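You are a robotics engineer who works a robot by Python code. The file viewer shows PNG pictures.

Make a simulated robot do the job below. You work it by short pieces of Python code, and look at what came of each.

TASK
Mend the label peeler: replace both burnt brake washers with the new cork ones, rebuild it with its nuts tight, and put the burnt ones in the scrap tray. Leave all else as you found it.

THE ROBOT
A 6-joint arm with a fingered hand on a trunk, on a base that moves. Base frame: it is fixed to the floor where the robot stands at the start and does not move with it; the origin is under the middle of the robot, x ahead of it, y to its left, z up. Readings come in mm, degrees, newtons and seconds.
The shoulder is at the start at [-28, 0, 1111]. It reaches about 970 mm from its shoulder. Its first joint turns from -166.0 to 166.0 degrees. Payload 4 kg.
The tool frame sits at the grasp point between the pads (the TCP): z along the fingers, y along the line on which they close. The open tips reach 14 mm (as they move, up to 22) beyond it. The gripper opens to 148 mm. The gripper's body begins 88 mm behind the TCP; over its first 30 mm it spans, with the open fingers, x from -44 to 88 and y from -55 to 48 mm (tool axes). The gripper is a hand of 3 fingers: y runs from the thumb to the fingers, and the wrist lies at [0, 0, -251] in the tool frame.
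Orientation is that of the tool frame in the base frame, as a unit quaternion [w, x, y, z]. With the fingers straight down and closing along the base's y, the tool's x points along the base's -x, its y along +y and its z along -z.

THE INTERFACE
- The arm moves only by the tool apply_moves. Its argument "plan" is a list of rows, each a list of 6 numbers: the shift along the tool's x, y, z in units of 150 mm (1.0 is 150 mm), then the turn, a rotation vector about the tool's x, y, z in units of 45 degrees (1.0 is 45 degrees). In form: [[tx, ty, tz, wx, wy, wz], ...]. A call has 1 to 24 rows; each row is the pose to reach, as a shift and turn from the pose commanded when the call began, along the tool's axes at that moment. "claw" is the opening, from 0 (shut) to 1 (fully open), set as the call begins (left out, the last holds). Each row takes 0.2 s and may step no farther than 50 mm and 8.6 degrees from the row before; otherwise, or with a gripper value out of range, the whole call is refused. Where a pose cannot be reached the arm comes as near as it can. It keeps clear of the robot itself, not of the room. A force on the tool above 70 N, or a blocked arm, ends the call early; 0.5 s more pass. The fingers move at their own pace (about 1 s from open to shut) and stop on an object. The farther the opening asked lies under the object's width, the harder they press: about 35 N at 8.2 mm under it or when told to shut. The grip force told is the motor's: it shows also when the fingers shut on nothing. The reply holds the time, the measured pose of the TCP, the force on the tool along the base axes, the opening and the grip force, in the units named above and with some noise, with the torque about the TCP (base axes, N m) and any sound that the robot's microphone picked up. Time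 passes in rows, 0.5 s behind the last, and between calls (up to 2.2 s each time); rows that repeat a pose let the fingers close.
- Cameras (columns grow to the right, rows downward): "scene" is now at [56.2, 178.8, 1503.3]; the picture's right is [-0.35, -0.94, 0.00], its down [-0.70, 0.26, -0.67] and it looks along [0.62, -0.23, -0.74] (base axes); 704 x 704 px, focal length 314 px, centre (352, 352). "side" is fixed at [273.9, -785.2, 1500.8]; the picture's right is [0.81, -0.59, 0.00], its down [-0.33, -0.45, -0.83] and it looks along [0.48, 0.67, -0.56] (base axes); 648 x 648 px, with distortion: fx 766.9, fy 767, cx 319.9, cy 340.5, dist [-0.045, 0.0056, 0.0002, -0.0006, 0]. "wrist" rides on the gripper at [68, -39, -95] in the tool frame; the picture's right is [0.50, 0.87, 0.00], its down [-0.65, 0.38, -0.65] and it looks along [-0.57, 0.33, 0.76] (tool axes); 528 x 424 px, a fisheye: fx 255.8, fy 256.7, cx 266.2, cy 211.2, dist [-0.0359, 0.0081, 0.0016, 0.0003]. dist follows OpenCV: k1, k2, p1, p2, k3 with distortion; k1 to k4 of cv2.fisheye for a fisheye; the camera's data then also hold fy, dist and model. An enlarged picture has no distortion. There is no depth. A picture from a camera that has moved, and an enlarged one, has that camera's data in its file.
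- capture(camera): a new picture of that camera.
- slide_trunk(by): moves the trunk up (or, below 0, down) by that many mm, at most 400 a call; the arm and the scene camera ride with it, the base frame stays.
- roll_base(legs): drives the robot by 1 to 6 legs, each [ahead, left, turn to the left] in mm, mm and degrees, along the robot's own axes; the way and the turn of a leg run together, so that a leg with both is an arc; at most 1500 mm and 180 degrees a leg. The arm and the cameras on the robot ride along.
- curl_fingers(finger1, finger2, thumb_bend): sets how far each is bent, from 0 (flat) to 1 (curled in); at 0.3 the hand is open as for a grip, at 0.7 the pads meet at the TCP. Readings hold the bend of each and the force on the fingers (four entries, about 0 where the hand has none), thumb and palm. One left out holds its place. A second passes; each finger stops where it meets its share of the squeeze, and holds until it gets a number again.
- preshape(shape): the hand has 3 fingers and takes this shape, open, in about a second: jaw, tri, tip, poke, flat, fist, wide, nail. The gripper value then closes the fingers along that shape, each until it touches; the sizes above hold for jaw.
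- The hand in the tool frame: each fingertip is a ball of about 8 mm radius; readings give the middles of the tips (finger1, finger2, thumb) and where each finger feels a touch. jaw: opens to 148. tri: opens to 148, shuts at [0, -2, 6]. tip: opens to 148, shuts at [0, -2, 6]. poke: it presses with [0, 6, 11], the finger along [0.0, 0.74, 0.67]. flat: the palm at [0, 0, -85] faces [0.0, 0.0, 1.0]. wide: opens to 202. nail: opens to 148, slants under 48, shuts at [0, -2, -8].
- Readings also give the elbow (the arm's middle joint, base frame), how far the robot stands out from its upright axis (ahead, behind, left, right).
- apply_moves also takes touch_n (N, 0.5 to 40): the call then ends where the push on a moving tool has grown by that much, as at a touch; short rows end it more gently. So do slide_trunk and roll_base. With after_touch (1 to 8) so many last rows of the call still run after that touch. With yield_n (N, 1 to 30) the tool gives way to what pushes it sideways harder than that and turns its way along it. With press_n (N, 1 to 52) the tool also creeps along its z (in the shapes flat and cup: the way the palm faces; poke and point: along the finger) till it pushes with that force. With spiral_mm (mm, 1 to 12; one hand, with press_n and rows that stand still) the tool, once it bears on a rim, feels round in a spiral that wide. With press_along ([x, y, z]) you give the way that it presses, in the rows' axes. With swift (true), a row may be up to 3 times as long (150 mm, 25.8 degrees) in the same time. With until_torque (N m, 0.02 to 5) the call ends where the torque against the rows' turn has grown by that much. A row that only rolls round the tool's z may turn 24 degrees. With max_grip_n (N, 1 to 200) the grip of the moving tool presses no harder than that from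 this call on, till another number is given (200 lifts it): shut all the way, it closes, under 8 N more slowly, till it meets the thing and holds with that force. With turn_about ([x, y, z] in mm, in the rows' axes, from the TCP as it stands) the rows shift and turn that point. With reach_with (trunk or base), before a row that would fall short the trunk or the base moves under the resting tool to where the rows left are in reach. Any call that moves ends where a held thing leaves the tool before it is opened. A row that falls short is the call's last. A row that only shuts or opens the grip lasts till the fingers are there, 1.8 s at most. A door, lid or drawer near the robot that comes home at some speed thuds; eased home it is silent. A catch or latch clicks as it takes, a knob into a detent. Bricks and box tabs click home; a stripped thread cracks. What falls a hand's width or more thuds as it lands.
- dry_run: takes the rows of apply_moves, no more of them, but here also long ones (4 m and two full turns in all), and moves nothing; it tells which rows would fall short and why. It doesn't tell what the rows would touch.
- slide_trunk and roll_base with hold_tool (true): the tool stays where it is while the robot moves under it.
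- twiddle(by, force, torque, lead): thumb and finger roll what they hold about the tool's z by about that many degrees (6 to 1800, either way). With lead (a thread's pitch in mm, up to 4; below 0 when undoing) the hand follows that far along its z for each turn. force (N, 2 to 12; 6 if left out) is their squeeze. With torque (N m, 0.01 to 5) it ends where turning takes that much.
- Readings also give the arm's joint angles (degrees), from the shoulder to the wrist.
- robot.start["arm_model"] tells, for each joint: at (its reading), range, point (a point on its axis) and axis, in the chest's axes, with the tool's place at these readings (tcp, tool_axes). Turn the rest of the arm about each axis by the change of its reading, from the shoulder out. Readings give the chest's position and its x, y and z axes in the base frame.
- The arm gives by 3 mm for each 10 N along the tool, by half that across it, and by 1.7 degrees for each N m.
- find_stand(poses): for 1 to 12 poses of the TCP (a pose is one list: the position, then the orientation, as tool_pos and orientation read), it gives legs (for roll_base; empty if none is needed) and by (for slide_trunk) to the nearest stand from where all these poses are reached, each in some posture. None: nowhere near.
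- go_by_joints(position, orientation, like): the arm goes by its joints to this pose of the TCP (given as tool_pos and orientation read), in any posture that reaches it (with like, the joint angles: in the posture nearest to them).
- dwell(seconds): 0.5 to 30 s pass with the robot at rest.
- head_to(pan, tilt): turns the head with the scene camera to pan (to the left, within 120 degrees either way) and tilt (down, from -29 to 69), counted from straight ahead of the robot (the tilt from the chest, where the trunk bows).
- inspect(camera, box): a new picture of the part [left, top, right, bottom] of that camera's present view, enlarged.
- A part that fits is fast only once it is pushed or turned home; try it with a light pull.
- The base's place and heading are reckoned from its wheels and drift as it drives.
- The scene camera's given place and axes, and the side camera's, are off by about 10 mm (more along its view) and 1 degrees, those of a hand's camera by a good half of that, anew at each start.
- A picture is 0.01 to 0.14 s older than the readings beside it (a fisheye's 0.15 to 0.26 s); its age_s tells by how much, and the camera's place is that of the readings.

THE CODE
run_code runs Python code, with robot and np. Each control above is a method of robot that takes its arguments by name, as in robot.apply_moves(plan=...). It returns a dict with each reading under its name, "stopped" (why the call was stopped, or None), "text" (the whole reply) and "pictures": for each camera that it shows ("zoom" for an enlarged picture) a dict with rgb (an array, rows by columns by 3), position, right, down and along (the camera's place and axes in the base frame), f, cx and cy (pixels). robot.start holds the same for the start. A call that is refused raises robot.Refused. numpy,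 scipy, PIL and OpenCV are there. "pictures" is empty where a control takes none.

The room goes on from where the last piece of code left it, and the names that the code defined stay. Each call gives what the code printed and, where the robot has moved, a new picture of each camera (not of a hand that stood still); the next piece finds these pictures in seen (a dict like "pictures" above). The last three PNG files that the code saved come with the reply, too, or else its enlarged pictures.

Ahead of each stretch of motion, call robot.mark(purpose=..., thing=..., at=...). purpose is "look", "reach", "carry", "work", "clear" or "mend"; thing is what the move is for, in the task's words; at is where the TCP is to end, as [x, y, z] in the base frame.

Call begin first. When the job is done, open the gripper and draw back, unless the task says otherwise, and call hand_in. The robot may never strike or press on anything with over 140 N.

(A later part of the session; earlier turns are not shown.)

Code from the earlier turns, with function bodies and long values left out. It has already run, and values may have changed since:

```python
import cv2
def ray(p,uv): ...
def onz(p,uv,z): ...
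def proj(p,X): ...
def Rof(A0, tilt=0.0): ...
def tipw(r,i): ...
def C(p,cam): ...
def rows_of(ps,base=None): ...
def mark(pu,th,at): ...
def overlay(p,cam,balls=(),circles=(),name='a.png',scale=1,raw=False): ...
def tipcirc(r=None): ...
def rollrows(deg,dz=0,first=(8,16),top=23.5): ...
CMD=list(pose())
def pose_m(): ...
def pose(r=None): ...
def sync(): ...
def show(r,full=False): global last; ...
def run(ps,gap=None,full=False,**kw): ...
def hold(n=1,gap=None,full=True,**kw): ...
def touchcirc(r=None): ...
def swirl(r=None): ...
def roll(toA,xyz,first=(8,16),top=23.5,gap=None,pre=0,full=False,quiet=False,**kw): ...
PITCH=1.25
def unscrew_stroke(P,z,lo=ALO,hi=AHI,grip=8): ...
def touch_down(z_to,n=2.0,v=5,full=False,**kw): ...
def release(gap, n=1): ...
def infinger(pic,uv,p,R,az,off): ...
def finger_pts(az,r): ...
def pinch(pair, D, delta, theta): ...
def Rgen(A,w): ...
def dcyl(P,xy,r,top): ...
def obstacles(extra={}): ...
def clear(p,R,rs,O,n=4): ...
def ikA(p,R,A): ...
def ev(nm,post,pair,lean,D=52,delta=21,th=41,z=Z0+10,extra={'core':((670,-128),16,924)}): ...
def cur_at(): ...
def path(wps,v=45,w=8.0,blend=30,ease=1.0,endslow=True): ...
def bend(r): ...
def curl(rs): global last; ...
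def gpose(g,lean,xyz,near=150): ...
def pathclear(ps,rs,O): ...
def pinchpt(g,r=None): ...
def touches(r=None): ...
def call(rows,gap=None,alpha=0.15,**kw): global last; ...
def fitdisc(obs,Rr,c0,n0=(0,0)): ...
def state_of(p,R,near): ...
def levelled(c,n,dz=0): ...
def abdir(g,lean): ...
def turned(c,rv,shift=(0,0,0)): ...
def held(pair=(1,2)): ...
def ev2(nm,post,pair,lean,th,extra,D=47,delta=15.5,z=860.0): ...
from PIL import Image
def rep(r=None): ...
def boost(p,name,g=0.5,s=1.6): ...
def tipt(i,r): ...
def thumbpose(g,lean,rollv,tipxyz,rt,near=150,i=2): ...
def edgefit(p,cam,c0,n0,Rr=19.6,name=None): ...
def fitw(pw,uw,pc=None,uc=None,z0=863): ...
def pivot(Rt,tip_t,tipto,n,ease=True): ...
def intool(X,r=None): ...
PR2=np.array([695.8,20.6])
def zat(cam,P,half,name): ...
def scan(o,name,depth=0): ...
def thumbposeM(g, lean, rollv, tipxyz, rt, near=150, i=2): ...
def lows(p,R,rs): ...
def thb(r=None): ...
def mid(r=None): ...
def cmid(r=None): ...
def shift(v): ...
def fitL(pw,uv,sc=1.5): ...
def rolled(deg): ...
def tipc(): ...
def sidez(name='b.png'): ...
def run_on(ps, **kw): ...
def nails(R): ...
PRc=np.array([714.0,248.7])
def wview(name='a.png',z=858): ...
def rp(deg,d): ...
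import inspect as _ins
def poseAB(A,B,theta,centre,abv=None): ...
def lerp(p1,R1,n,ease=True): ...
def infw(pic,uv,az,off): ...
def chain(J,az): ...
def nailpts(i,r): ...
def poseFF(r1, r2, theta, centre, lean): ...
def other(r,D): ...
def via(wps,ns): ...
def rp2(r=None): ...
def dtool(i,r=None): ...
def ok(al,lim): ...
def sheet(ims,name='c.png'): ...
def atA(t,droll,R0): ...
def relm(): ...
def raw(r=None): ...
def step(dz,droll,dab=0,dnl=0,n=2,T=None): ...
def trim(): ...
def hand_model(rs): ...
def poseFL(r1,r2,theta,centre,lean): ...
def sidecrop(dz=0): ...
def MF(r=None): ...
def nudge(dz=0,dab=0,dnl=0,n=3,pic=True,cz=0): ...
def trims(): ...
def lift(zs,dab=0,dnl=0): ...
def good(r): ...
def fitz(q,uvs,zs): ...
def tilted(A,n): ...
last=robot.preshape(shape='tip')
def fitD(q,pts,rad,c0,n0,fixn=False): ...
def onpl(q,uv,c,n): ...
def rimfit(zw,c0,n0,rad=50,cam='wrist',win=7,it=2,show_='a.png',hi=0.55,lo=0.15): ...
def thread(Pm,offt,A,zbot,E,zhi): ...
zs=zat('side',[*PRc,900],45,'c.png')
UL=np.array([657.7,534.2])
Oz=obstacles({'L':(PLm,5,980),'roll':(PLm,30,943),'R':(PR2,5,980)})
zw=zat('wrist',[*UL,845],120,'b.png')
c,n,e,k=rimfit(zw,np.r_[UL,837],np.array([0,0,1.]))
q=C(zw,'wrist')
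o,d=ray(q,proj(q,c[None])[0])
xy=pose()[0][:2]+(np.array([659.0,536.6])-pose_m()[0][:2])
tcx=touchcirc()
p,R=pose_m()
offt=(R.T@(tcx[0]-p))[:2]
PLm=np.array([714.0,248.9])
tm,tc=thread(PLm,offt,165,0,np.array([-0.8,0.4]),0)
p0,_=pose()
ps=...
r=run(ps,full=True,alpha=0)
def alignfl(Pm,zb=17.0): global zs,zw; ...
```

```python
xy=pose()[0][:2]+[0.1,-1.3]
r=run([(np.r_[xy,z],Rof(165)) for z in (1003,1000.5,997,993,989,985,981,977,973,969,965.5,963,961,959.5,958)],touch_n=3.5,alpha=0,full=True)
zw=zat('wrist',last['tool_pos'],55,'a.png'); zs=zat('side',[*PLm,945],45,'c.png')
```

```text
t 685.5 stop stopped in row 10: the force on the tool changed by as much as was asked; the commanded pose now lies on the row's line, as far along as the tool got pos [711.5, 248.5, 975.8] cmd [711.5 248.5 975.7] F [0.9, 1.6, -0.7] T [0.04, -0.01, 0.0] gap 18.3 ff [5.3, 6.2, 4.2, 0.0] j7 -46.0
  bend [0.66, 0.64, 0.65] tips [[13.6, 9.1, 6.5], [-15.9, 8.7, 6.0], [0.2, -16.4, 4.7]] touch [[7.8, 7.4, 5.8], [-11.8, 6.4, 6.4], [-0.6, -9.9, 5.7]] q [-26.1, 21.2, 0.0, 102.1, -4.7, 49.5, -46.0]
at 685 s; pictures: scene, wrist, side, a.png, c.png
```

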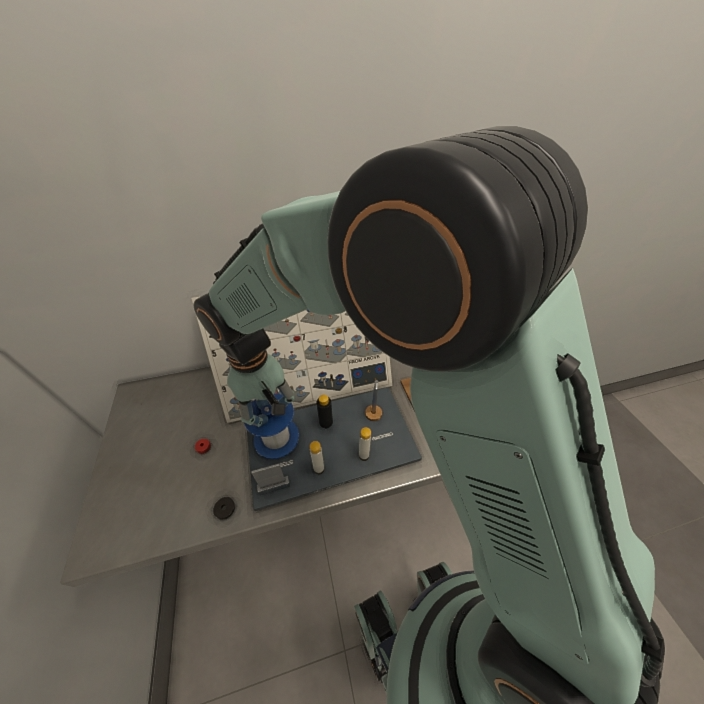

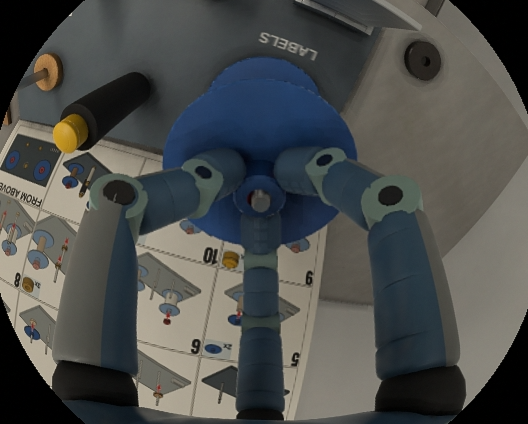

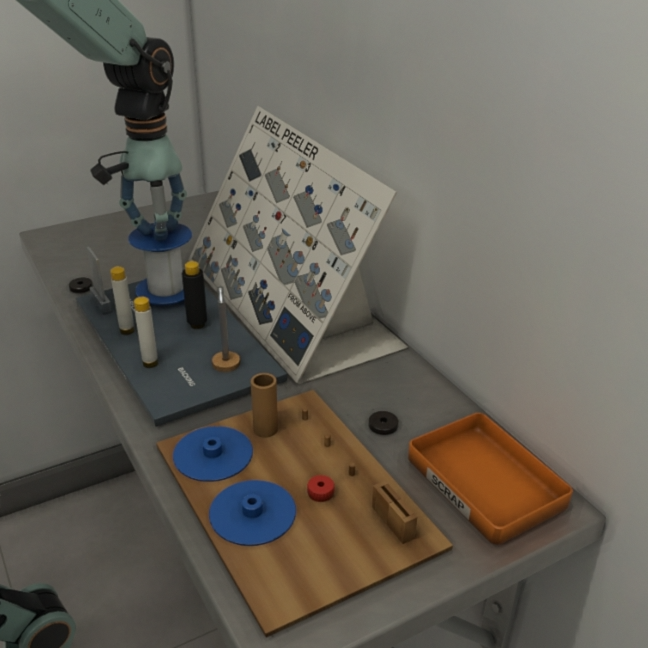

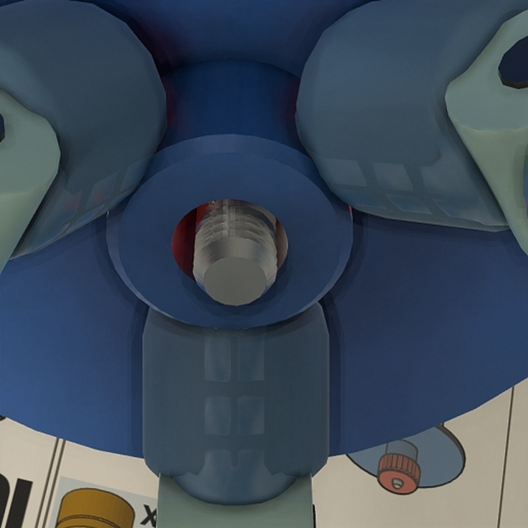

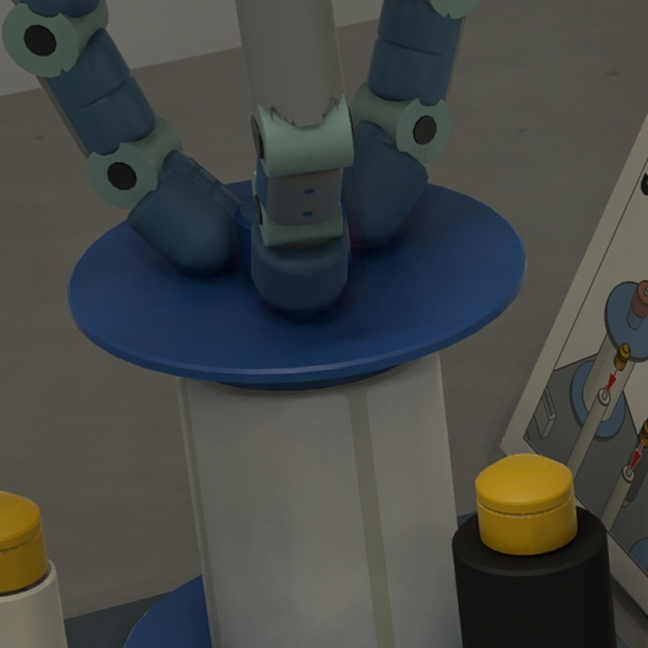

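```python
xy=pose()[0][:2]+[0.4,0.8]
r=run([(np.r_[xy,z],Rof(165)) for z in (974.5,971.5,968,965,962.5,961,959.5,958)],touch_n=4,alpha=0,full=True)
zs=zat('side',[*PLm,945],45,'c.png'); zw=zat('wrist',[766,410,845],60,'a.png')
```

```text
t 687.6 stop stopped in row 8: the force on the tool changed by as much as was asked; the commanded pose now lies on the row's line, as far along as the tool got pos [711.3, 247.7, 960.6] cmd [711.9 249.3 960.6] F [-1.2, 0.2, -0.2] T [-0.01, 0.02, -0.03] gap 17.7 ff [5.5, 6.8, 5.7, 0.0] j7 -45.9
  bend [0.66, 0.64, 0.65] tips [[13.6, 9.1, 6.5], [-15.9, 8.7, 6.0], [-0.5, -16.7, 5.7]] touch [[7.9, 6.2, 6.5], [-12.1, 5.8, 6.3], [-0.7, -10.9, 5.2]] q [-26.1, 22.4, 0.0, 102.6, -4.9, 47.8, -45.9]
at 688 s; pictures: scene, wrist, side, c.png, a.png
```

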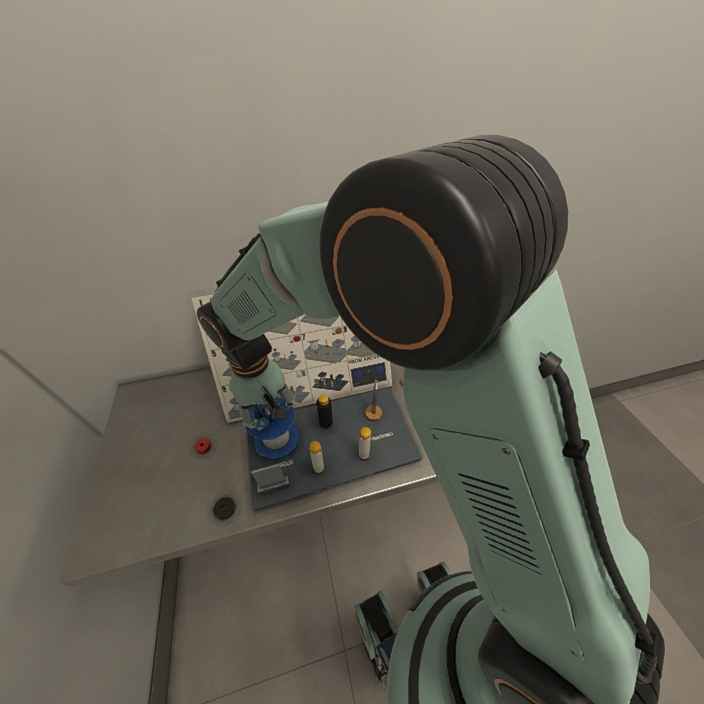

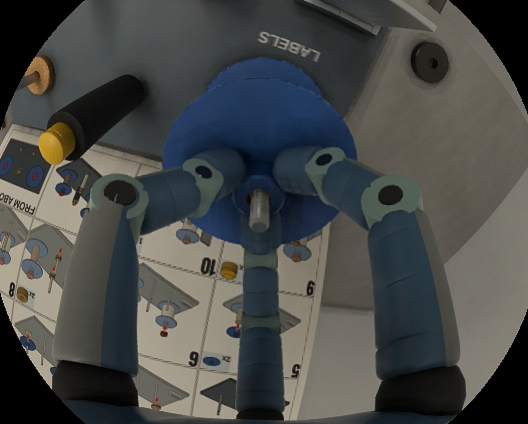

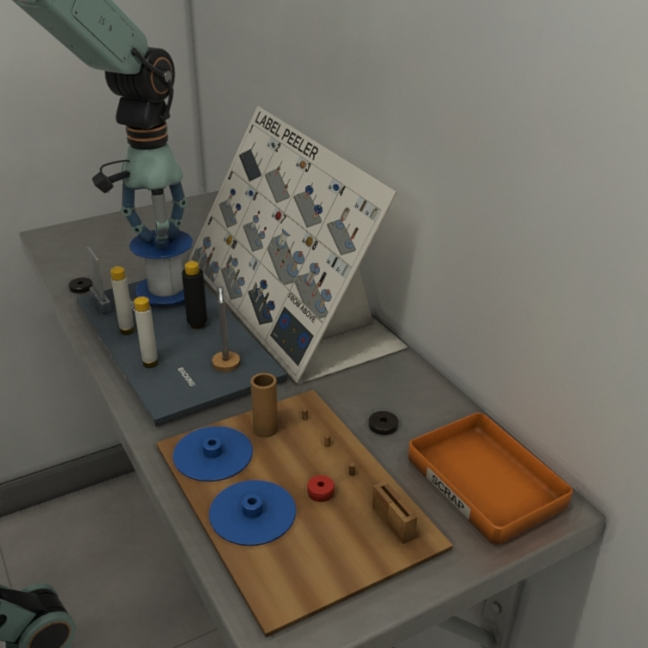

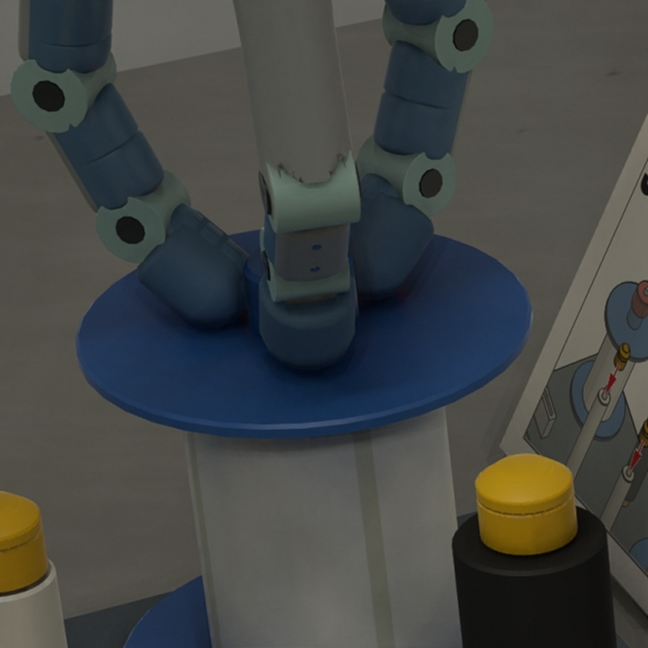

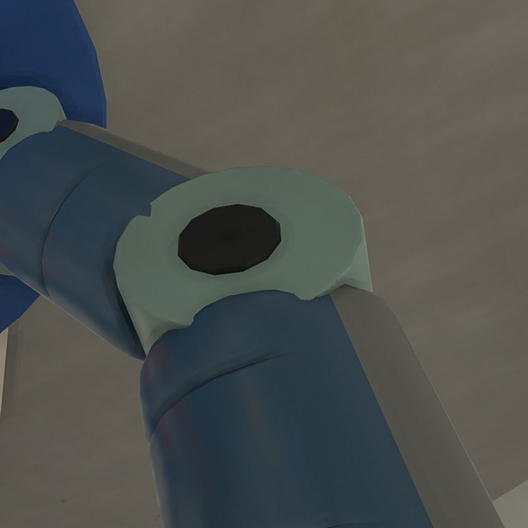

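```python
sc=robot.capture(camera='scene')['pictures']['scene']; sd=robot.capture(camera='side')['pictures']['side']
print(onz(C(sc,'scene'),(202.5,444),849.5).round(1),onz(C(sd,'side'),(152.8,250.2),849.5).round(1))
NL=np.array([768.,411.]); p0,_=pose()
mark('clear','upper flange (left)',[*p0[:2],1005])
release(60)
ps=path([(np.r_[p0[:2],1010],165,[0,0]),(np.array([745,370,1003.]),172,[0,0]),(np.r_[NL,945],175,[0,0]),(np.r_[NL,885],175,[0,0])],v=40,blend=[16,35,30],ease=1.2)
Oz=obstacles({'L':(PLm,5,980),'uf':(PLm,50,946),'R':(PR2,5,980)})
print(pathclear(ps[1:],[40,40,40],Oz),clear(np.r_[NL,850],Rof(175),[32,32,32],Oz,3),[p.round(0).tolist() for p,R in ps])
r=run_on(ps[:3])
mark('reach','nut (left)',[*NL,850])
r=run(ps[3:],gap=48,full=True,max_grip_n=8)
zw=zat('wrist',[*NL,848],60,'a.png')
overlay(zw,'wrist',balls=[(tipw(last,i),8) for i in range(3)],circles=[([*NL,849],15),([*NL,849],4.3)],name='a.png',scale=1.5)
```

```text
[762.2 409.6 849.5] [761.  407.  849.5]
(12.2, 'f2', 'L', 1) [(38.1, 'f2', 'card'), (52.6, 'palm', 'card'), (56.8, 'f2', 'uf')] [[712.0, 249.0, 973.0], [713.0, 254.0, 1007.0], [723.0, 288.0, 1008.0], [732.0, 323.0, 1006.0], [742.0, 357.0, 1001.0], [753.0, 384.0, 982.0], [764.0, 403.0, 953.0], [768.0, 411.0, 919.0], [768.0, 411.0, 894.0], [768.0, 411.0, 885.0]]
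t 690.2 stop None pos [721.5, 287.5, 1008.8] cmd [ 722.4  288.2 1007.9] F [-0.2, -0.6, 0.4] T [0.02, -0.01, 0.01] gap 59.9 ff [0.0, 0.0, 0.1, 0.0] j7 -44.7
t 691.9 stop None pos [767.8, 411.9, 883.7] cmd [768.  411.1 884.8] F [-0.3, 0.3, -0.3] T [0.01, -0.01, 0.01] gap 47.8 ff [0.1, 0.1, 0.1, 0.1] j7 -45.4
  bend [0.57, 0.57, 0.57] tips [[27.1, 16.0, 5.5], [-27.4, 15.8, 6.0], [0.8, -30.2, 5.8]] touch None q [-37.0, 47.3, 0.0, 70.6, -5.9, 55.6, -45.4]
at 692 s; pictures: scene, wrist, side, a.png
```

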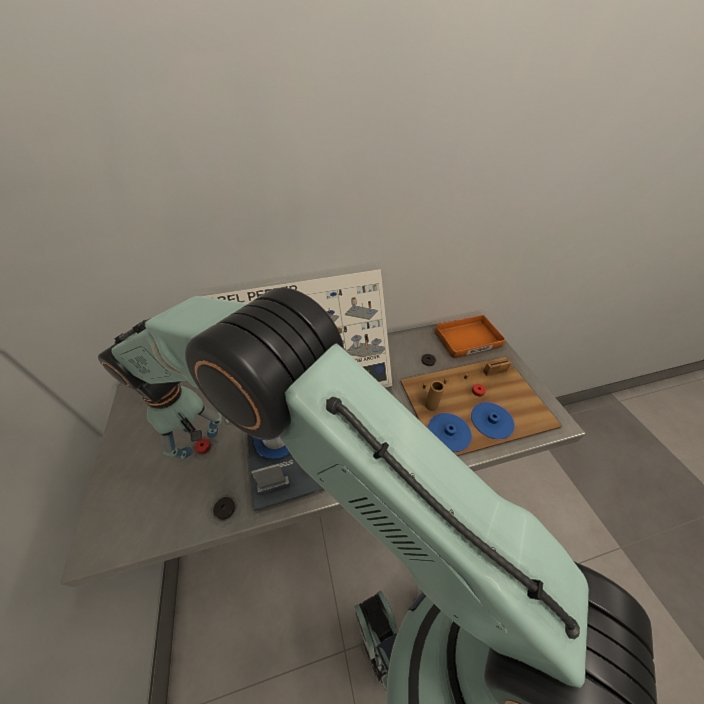

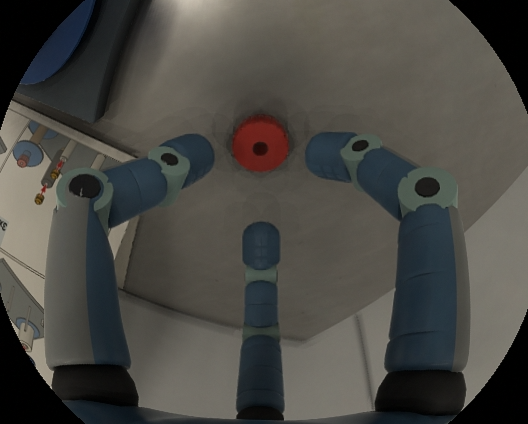

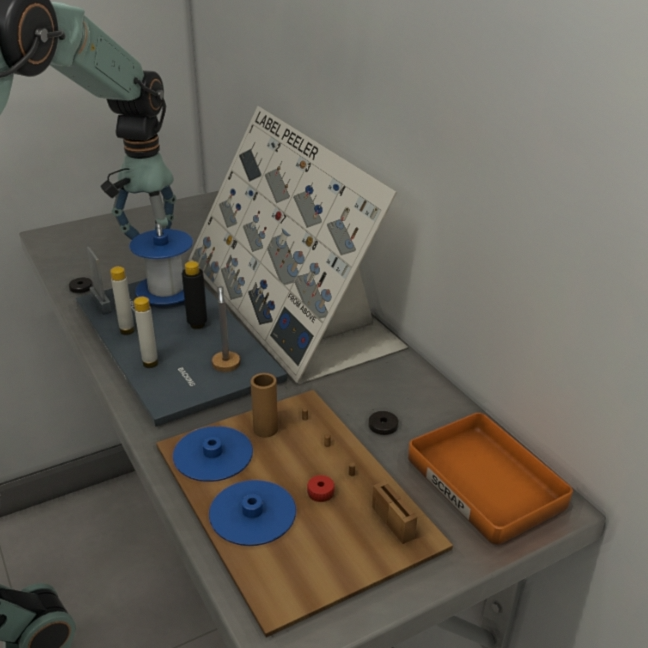

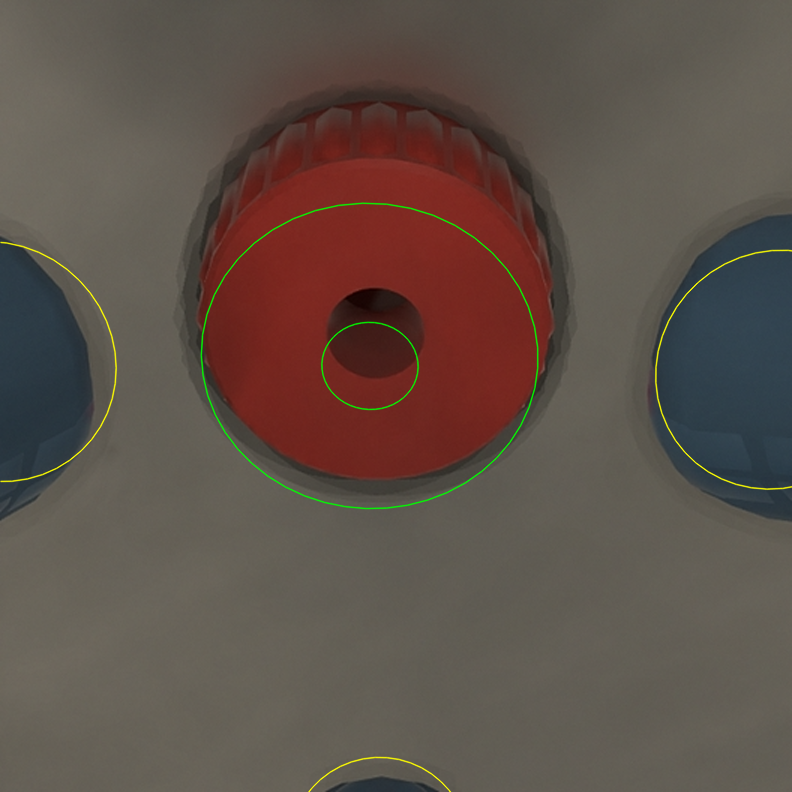

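```python
q=C(zw,'wrist'); p,R=pose_m()
print([onz(q,np.array([375,333])/1.5,z).round(1) for z in (846,847.5,849)])
cn=onz(q,np.array([375,333])/1.5,847.5)[:2]
xy=pose()[0][:2]+cn-p[:2]
r=run([(np.r_[xy,z],Rof(175)) for z in (879,867,857,852,850.3)],full=True)
assert np.linalg.norm(r['contact_force'])<7
r=hold(2,gap=0,max_grip_n=8); tcx=touchcirc(); print(tcx,touches()[0])
p,R=pose_m(); offt=(R.T@(tcx[0]-p))[:2]; print(offt)
assert min(r['finger forces'][i] for i in (0,1,4))>3
AH=272; tm,tc=thread(PLm,offt,AH,0,np.array([-0.5,0.5]),0)
p0,_=pose()
ps=path([(p0+[0,0,30],175,[0,0]),(np.array([745,385,1012.]),190,[0,0]),(np.r_[tc,1016],AH-12,[0,0]),(np.r_[tc,1001],AH,[0,0])],v=38,w=8.3,blend=[14,40,12],ease=1.0)
print(len(ps),pathclear(ps[:-2],[22,22,22],Oz))
assert pathclear(ps[:-3],[22,22,22],Oz)[0]>8
mark('carry','nut (left)',[*tc,980])
r=run(ps,full=True,alpha=0); print('err',pose_m()[0][:2]-tm,touchcirc())
zs=zat('side',[*PLm,985],25,'c.png'); zw=zat('wrist',pose_m()[0]-[0,0,14],55,'a.png')
```

```text
[array([766.2, 410.7, 846. ]), array([765.5, 410.4, 847.5]), array([764.9, 410.1, 849. ])]
t 693.2 stop None pos [765.9, 409.3, 851.0] cmd [765.7 409.6 850.4] F [-0.8, 0.8, 0.9] T [0.03, -0.02, 0.01] gap 48.2 ff [0.0, 0.0, 0.1, 0.0] j7 -45.3
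  bend [0.57, 0.57, 0.57] tips [[27.1, 16.0, 5.5], [-27.4, 15.8, 6.0], [0.8, -30.2, 5.8]] touch None q [-36.6, 49.9, 0.0, 71.5, -6.1, 52.1, -45.3]
t 694.9 stop None pos [765.9, 409.2, 851.1] cmd [765.8 409.6 850.5] F [0.0, -0.3, 0.2] T [-0.02, 0.0, 0.01] gap 27.5 ff [5.2, 4.4, 5.1, 0.1] j7 -45.3
  bend [0.63, 0.64, 0.62] tips [[18.0, 11.7, 5.5], [-17.1, 10.3, 5.0], [-0.2, -22.5, 5.7]] touch [[13.2, 7.9, 6.3], [-12.1, 6.5, 5.8], [0.7, -15.8, 6.3]] q [-36.6, 49.9, 0.0, 71.6, -6.1, 52.1, -45.3]
(array([764.83, 408.49, 844.97]), np.float64(30.0)) [[753.4, 418.2, 844.8], [778.5, 414.6, 845.3], [763.8, 393.5, 844.8]]
[ 0.99225705 -0.81103863]
16 (20.6, 'f2', 'L', 13)
t 698.4 stop None pos [712.2, 249.7, 1001.2] cmd [ 712.7  250.4 1001. ] F [0.1, -0.3, 0.3] T [-0.01, -0.02, 0.03] gap 26.2 ff [7.1, 6.0, 7.3, 0.0] j7 -152.7
  bend [0.63, 0.64, 0.63] tips [[18.3, 9.9, 6.6], [-17.1, 10.3, 5.0], [-0.9, -21.2, 6.4]] touch [[12.7, 7.4, 6.1], [-11.9, 7.4, 6.3], [0.4, -15.9, 5.8]] q [-26.7, 19.2, 0.0, 100.2, -4.8, 53.5, -152.7]
err [-0.95482616 -0.16334776] (array([713.2 , 249.3 , 995.13]), np.float64(29.8))
at 698 s; pictures: scene, wrist, side, c.png, a.png
```

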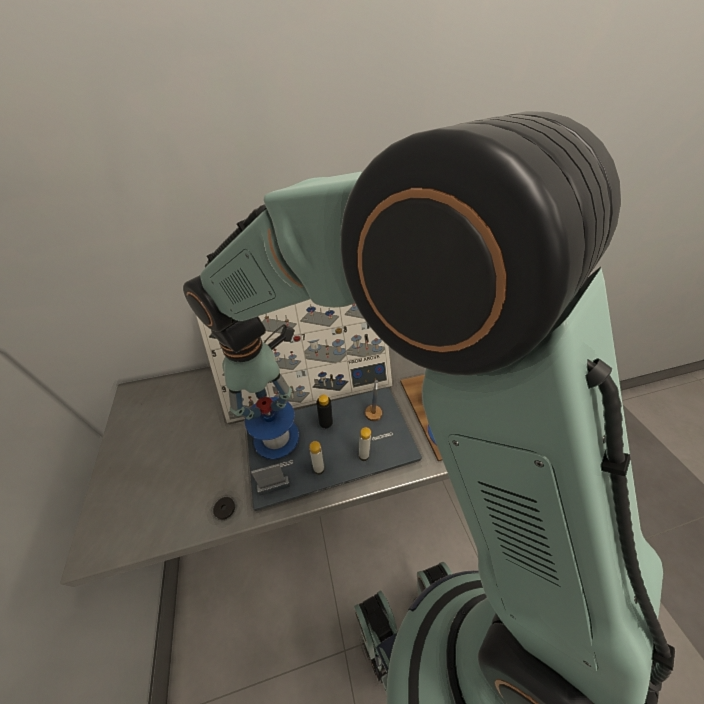

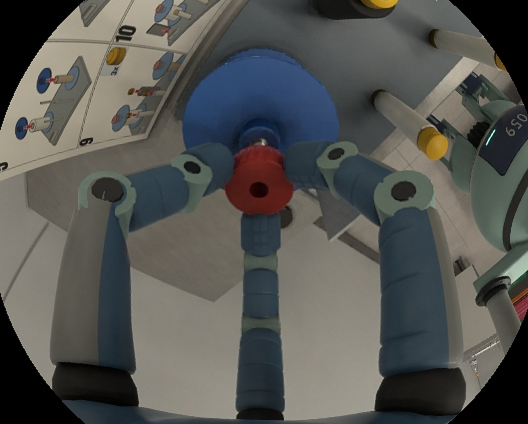

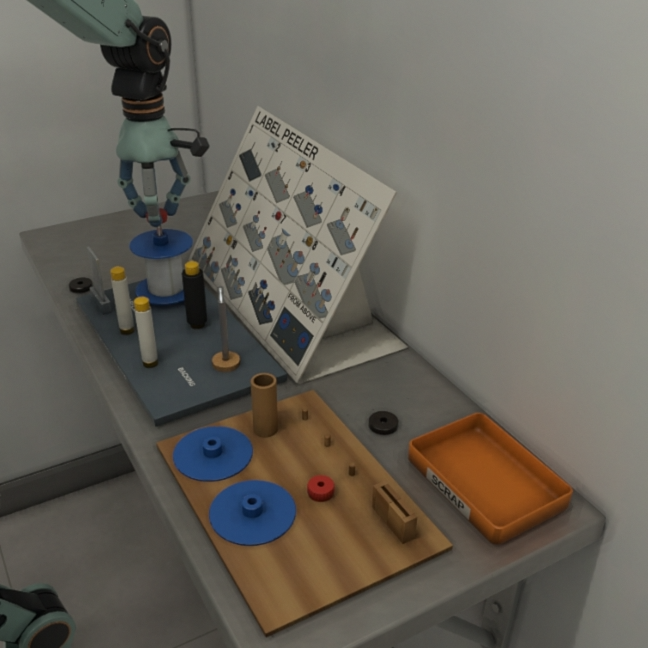

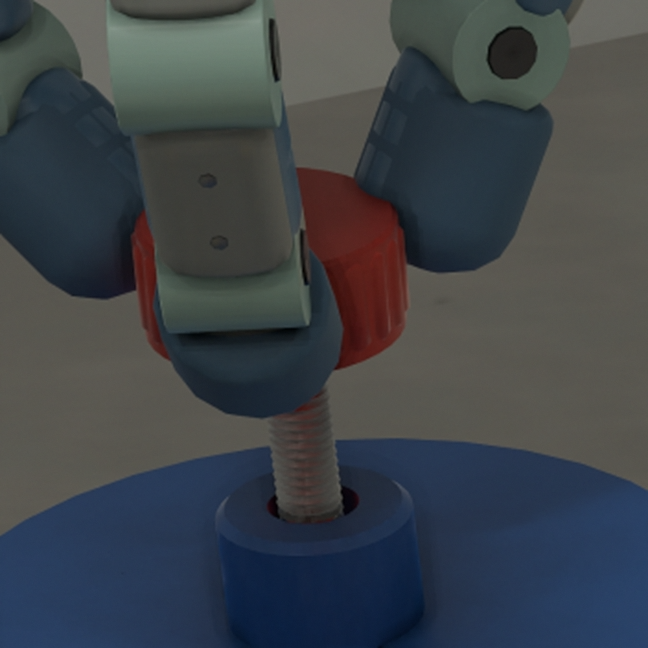

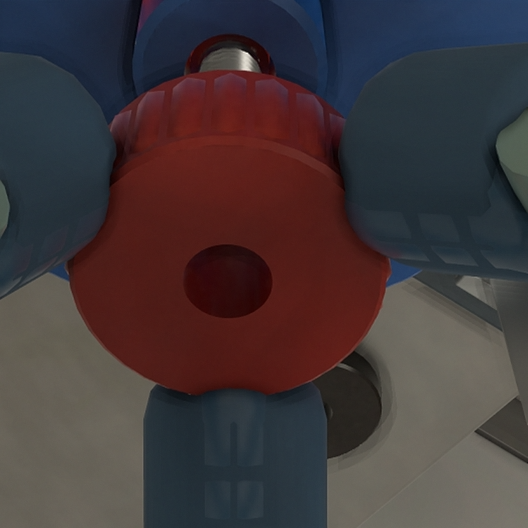

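```python
xy=pose()[0][:2]+[0.8,-1.6]
r=run([(np.r_[xy,z],Rof(AH)) for z in (999.5,997.5,995.5,993,990,987,984.5,982.5,981,979.5,978)],touch_n=3,alpha=0,full=True); print(touchcirc())
zs=zat('side',[*PLm,975],25,'c.png'); zw=zat('wrist',pose_m()[0]-[0,0,8],55,'a.png')
```

```text
t 701.2 stop stopped in row 11: the force on the tool changed by as much as was asked; the commanded pose now lies on the row's line, as far along as the tool got pos [714.0, 248.6, 981.6] cmd [713.5 248.8 981.6] F [0.2, 1.0, 1.1] T [-0.01, 0.01, 0.01] gap 27.4 ff [6.1, 5.3, 6.7, 0.0] j7 -152.6
  bend [0.63, 0.64, 0.62] tips [[18.3, 9.9, 6.6], [-17.1, 10.3, 5.0], [0.3, -21.6, 5.7]] touch [[13.5, 6.9, 5.8], [-11.7, 6.5, 4.9], [0.6, -16.3, 5.2]] q [-26.4, 20.8, 0.0, 101.2, -5.0, 50.9, -152.6]
(array([715.37, 247.58, 976.3 ]), np.float64(29.9))
at 701 s; pictures: scene, wrist, side, c.png, a.png
```

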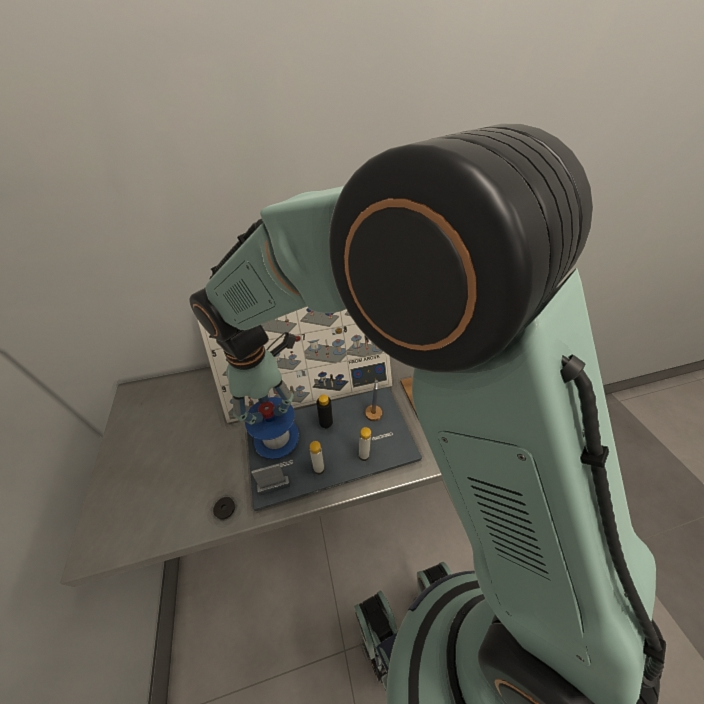

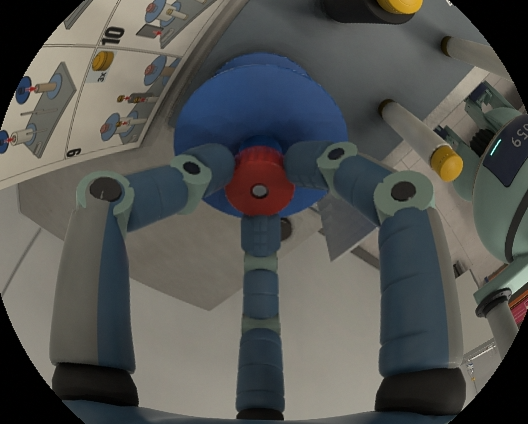

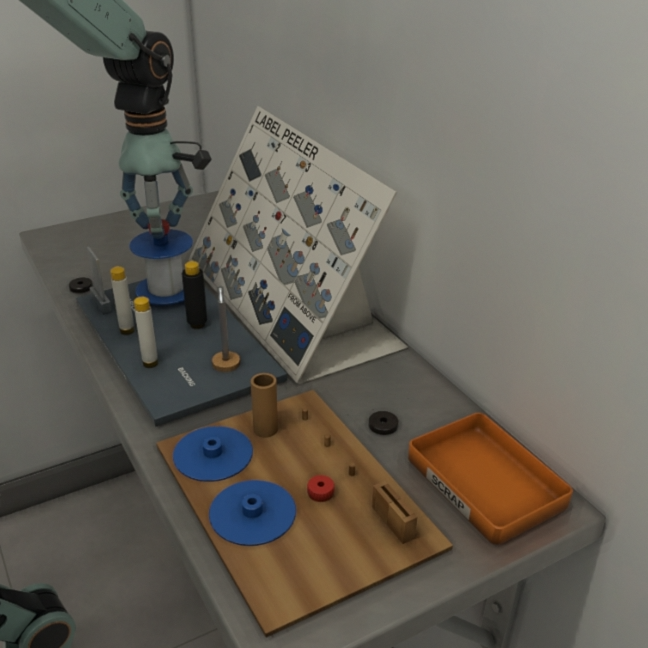

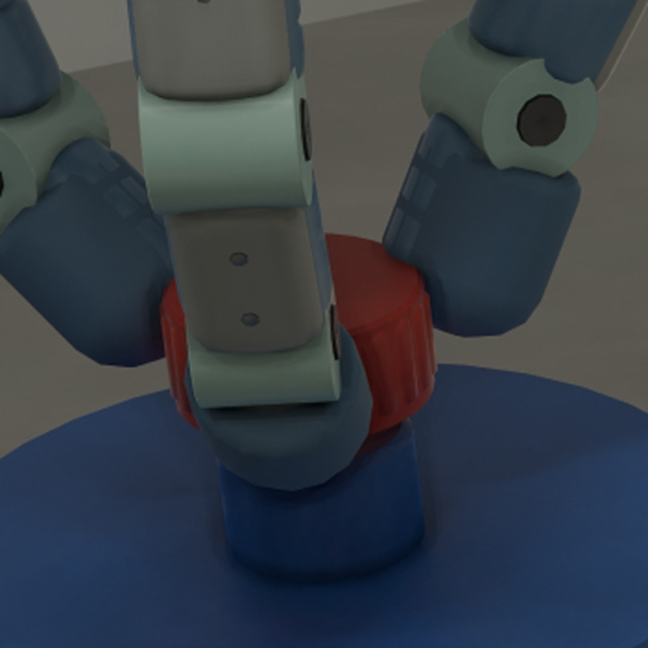

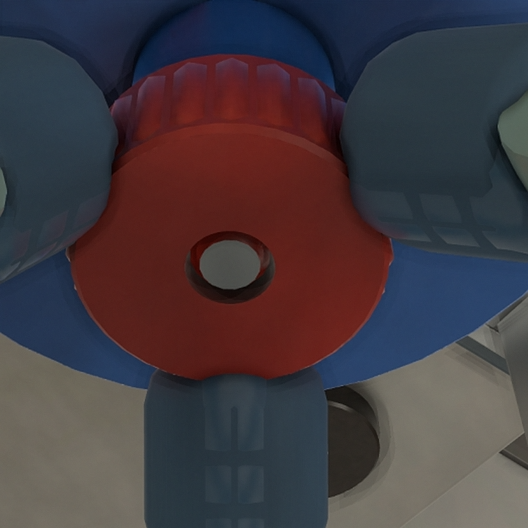

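```python
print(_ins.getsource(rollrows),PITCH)
def screw(P,zend,toA,off=(0,0),first=(6,14),top=23.5,pre=0,gap=None,**kw):
    p0,A,t=cur_at(); _,R0=pose(); rows=rollrows(-(toA-A),0,first,top)
    for r_ in rows:
        s=r_[5]/rows[-1][5]; a=A+(toA-A)*s
        tgt=np.r_[np.array(P)-(Rof(a)@np.r_[off,0])[:2],p0[2]+(zend-p0[2])*s]
        k=min(1,s*4); tgt[:2]=p0[:2]*(1-k)+tgt[:2]*k
        r_[:3]=[float(x) for x in R0.T@(tgt-p0)/150]
    r=call([[0]*6]*pre+rows,gap,alpha=0,**kw)
    print('t',r['clock'],'A %.0f'%cur_at()[1],'stop',r['stopped'],'pos',r['tool_pos'],'cmd',CMD[0].round(1),'F',r['contact_force'],'Tz',r['torque'][2],'gap',r['finger_gap'],'ff',[r['finger forces'][i] for i in (0,1,4)],'swirl',swirl()[0],touchcirc(),r.get('sound',''))
    return r
PLc=np.array([713.9,248.6]); LO=-44
mark('work','nut (left)',[*PLc,976])
r=screw(PLc,981.6-1.1-0.8,LO,off=(0.8,-0.6),until_torque=0.2)
print([l for l in r['text'].split('\n') if 'sound' in l or 'heard' in l or 'allow' in l])
zs=zat('side',[*PLm,975],25,'c.png'); zw=zat('wrist',pose_m()[0]-[0,0,8],55,'a.png')
```

```text
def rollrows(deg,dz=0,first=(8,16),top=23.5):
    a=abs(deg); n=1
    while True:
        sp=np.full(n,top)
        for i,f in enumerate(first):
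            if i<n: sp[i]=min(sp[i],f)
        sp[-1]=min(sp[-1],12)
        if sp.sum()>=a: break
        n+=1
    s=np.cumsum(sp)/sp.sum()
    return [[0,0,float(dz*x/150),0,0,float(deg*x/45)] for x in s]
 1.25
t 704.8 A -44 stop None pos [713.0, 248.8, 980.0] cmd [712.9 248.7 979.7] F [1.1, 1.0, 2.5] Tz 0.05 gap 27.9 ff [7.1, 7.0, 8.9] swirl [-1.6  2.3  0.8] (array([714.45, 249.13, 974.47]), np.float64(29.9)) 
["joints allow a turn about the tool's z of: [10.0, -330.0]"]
at 705 s; pictures: scene, wrist, side, c.png, a.png
```

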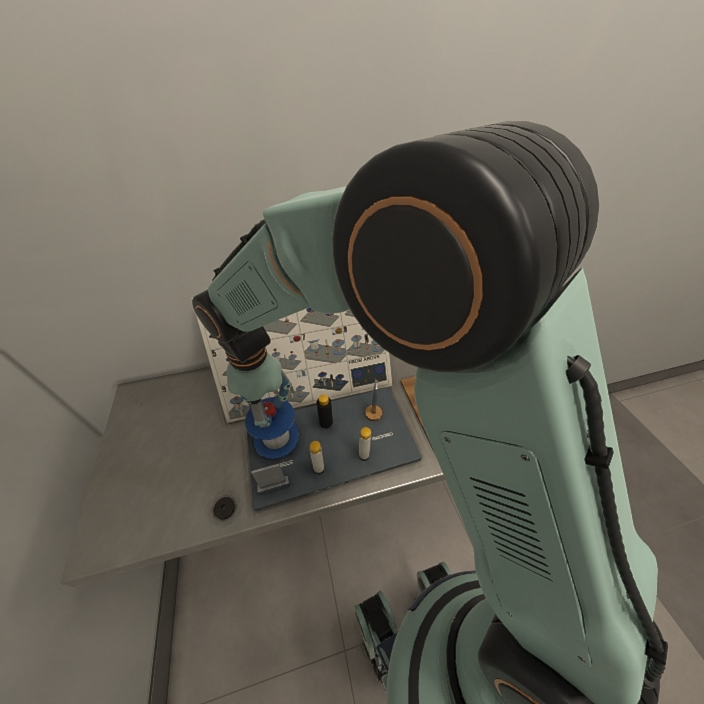

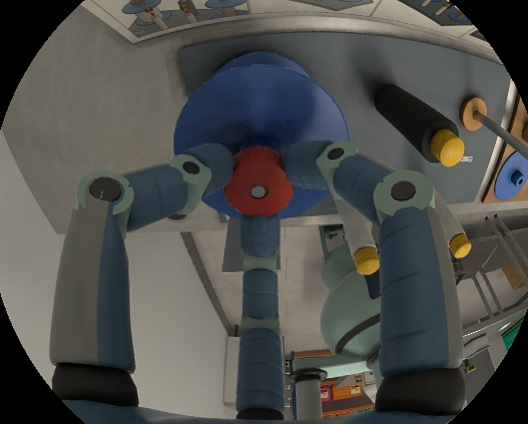

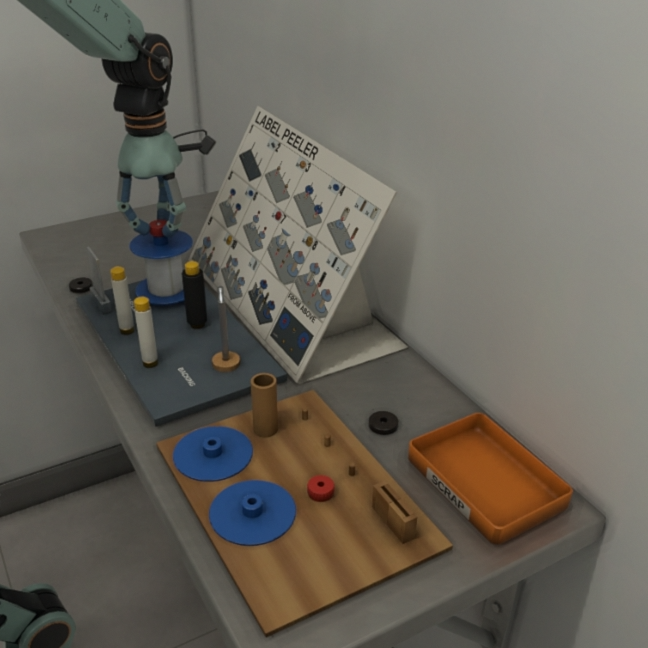

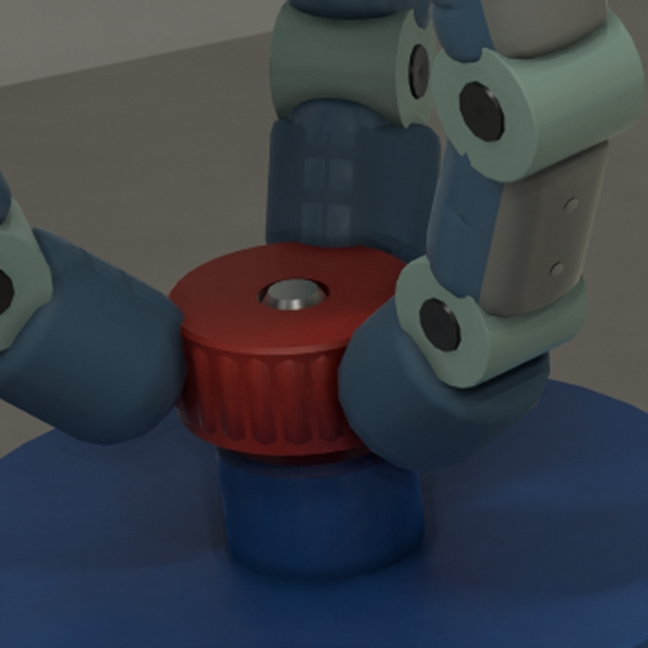

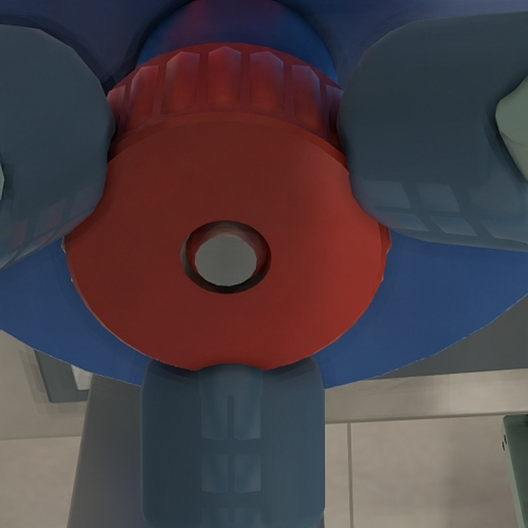

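```python
def stroke(P,z,hi,lo,grip=8,tq=0.2):
    r=roll(hi,[*P,z],first=(3,12),gap=46,quiet=True,alpha=0)
    if r['stopped']:
        print('back:',r['stopped'])
        if 'held thing' in r['stopped']: r=roll(hi,[*P,z],first=(8,16),quiet=True,alpha=0)
        if r['stopped']: show(r,True); return r
    print('   open err',(np.array(r['tool_pos'])-[*P,z]).round(1))
    return screw(P,z-PITCH*(hi-lo)/360,lo,pre=1,gap=0,max_grip_n=grip,until_torque=tq)
PLc=np.array([713.9,248.9]); z=977.9; tops=[]
for k in range(3):
    r=stroke(PLc,z,280,LO); z-=1.125
    tops.append(cv2.resize(zat('side',[*PLm,975],25,'c.png')['rgb'],(432,432)))
    if r['stopped'] or abs(r['torque'][2])>0.15: break
Image.fromarray(np.hstack(tops)).save('c.png')
```

```text
open err [ 0.4 -0.4  0.2]
t 713.0 A -44 stop None pos [713.8, 247.9, 977.7] cmd [713.9 248.9 976.8] F [1.0, -1.0, 0.6] Tz 0.03 gap 26.7 ff [4.9, 4.8, 5.5] swirl [ 4.9  4.2 -0.5] (array([713.44, 248.62, 971.5 ]), np.float64(31.6)) 
   open err [-0.6 -1.2 -0.2]
t 721.0 A -44 stop None pos [713.8, 249.3, 974.1] cmd [713.9 248.9 975.6] F [-0.1, -0.1, 0.1] Tz 0.07 gap 26.6 ff [6.3, 6.0, 5.9] swirl [ 2.9 -2.8  0.3] (array([713.9 , 249.54, 968.53]), np.float64(30.2)) 
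   open err [-0.5  0.5 -1.4]
t 729.1 A -44 stop None pos [713.6, 248.6, 974.1] cmd [713.9 248.9 974.5] F [-0.3, -0.6, 1.4] Tz 0.04 gap 25.5 ff [6.4, 5.7, 6.5] swirl [-1.8  0.3  0.3] (array([713.12, 249.21, 968.23]), np.float64(30.3))
at 729 s; pictures: scene, wrist, side, c.png
```

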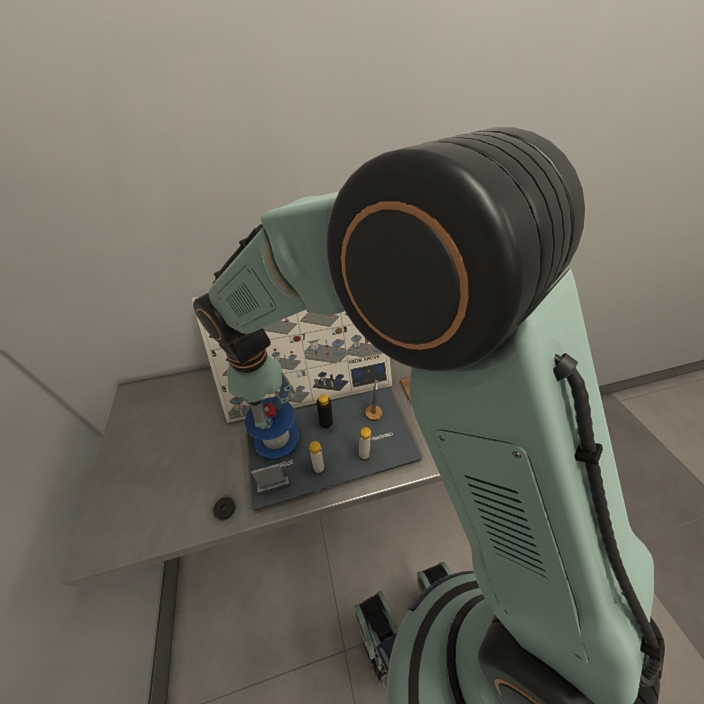

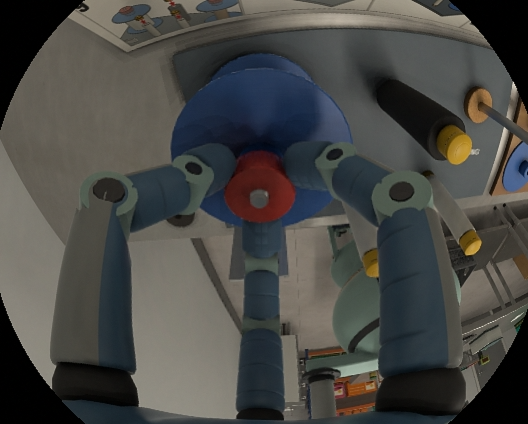

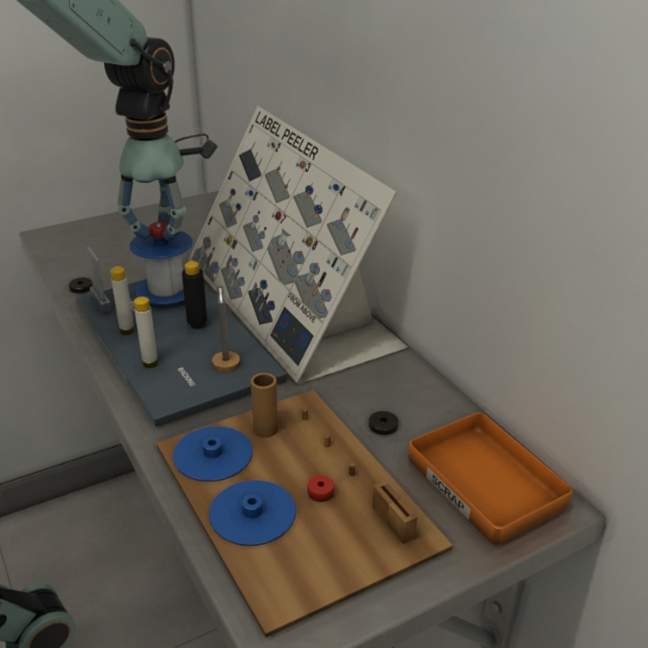

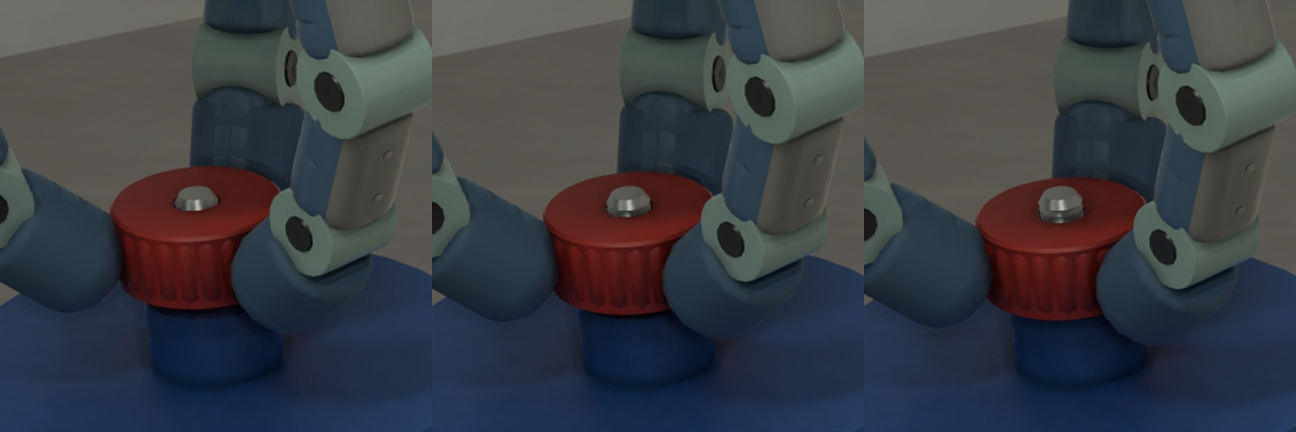

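```python
r=stroke(PLc,z,280,LO,tq=0.15)
print([l for l in r['text'].split('\n') if 'sound' in l or 'heard' in l or 'allow' in l])
zs=zat('side',[*PLm,975],25,'c.png')
```

```text
open err [ 0.1 -0.1 -0. ]
t 736.9 A 13 stop stopped in row 15: the torque grew by the amount asked; the commanded pose is now the measured one pos [715.0, 249.7, 972.9] cmd [715.  249.7 972.9] F [1.4, 1.5, 0.3] Tz 0.12 gap 27.0 ff [6.3, 7.2, 6.9] swirl [-3.6 -2.2 -1.4] (array([715.48, 247.65, 967.57]), np.float64(30.6)) 
["joints allow a turn about the tool's z of: [60.0, -270.0]"]
at 737 s; pictures: scene, wrist, side, c.png
```

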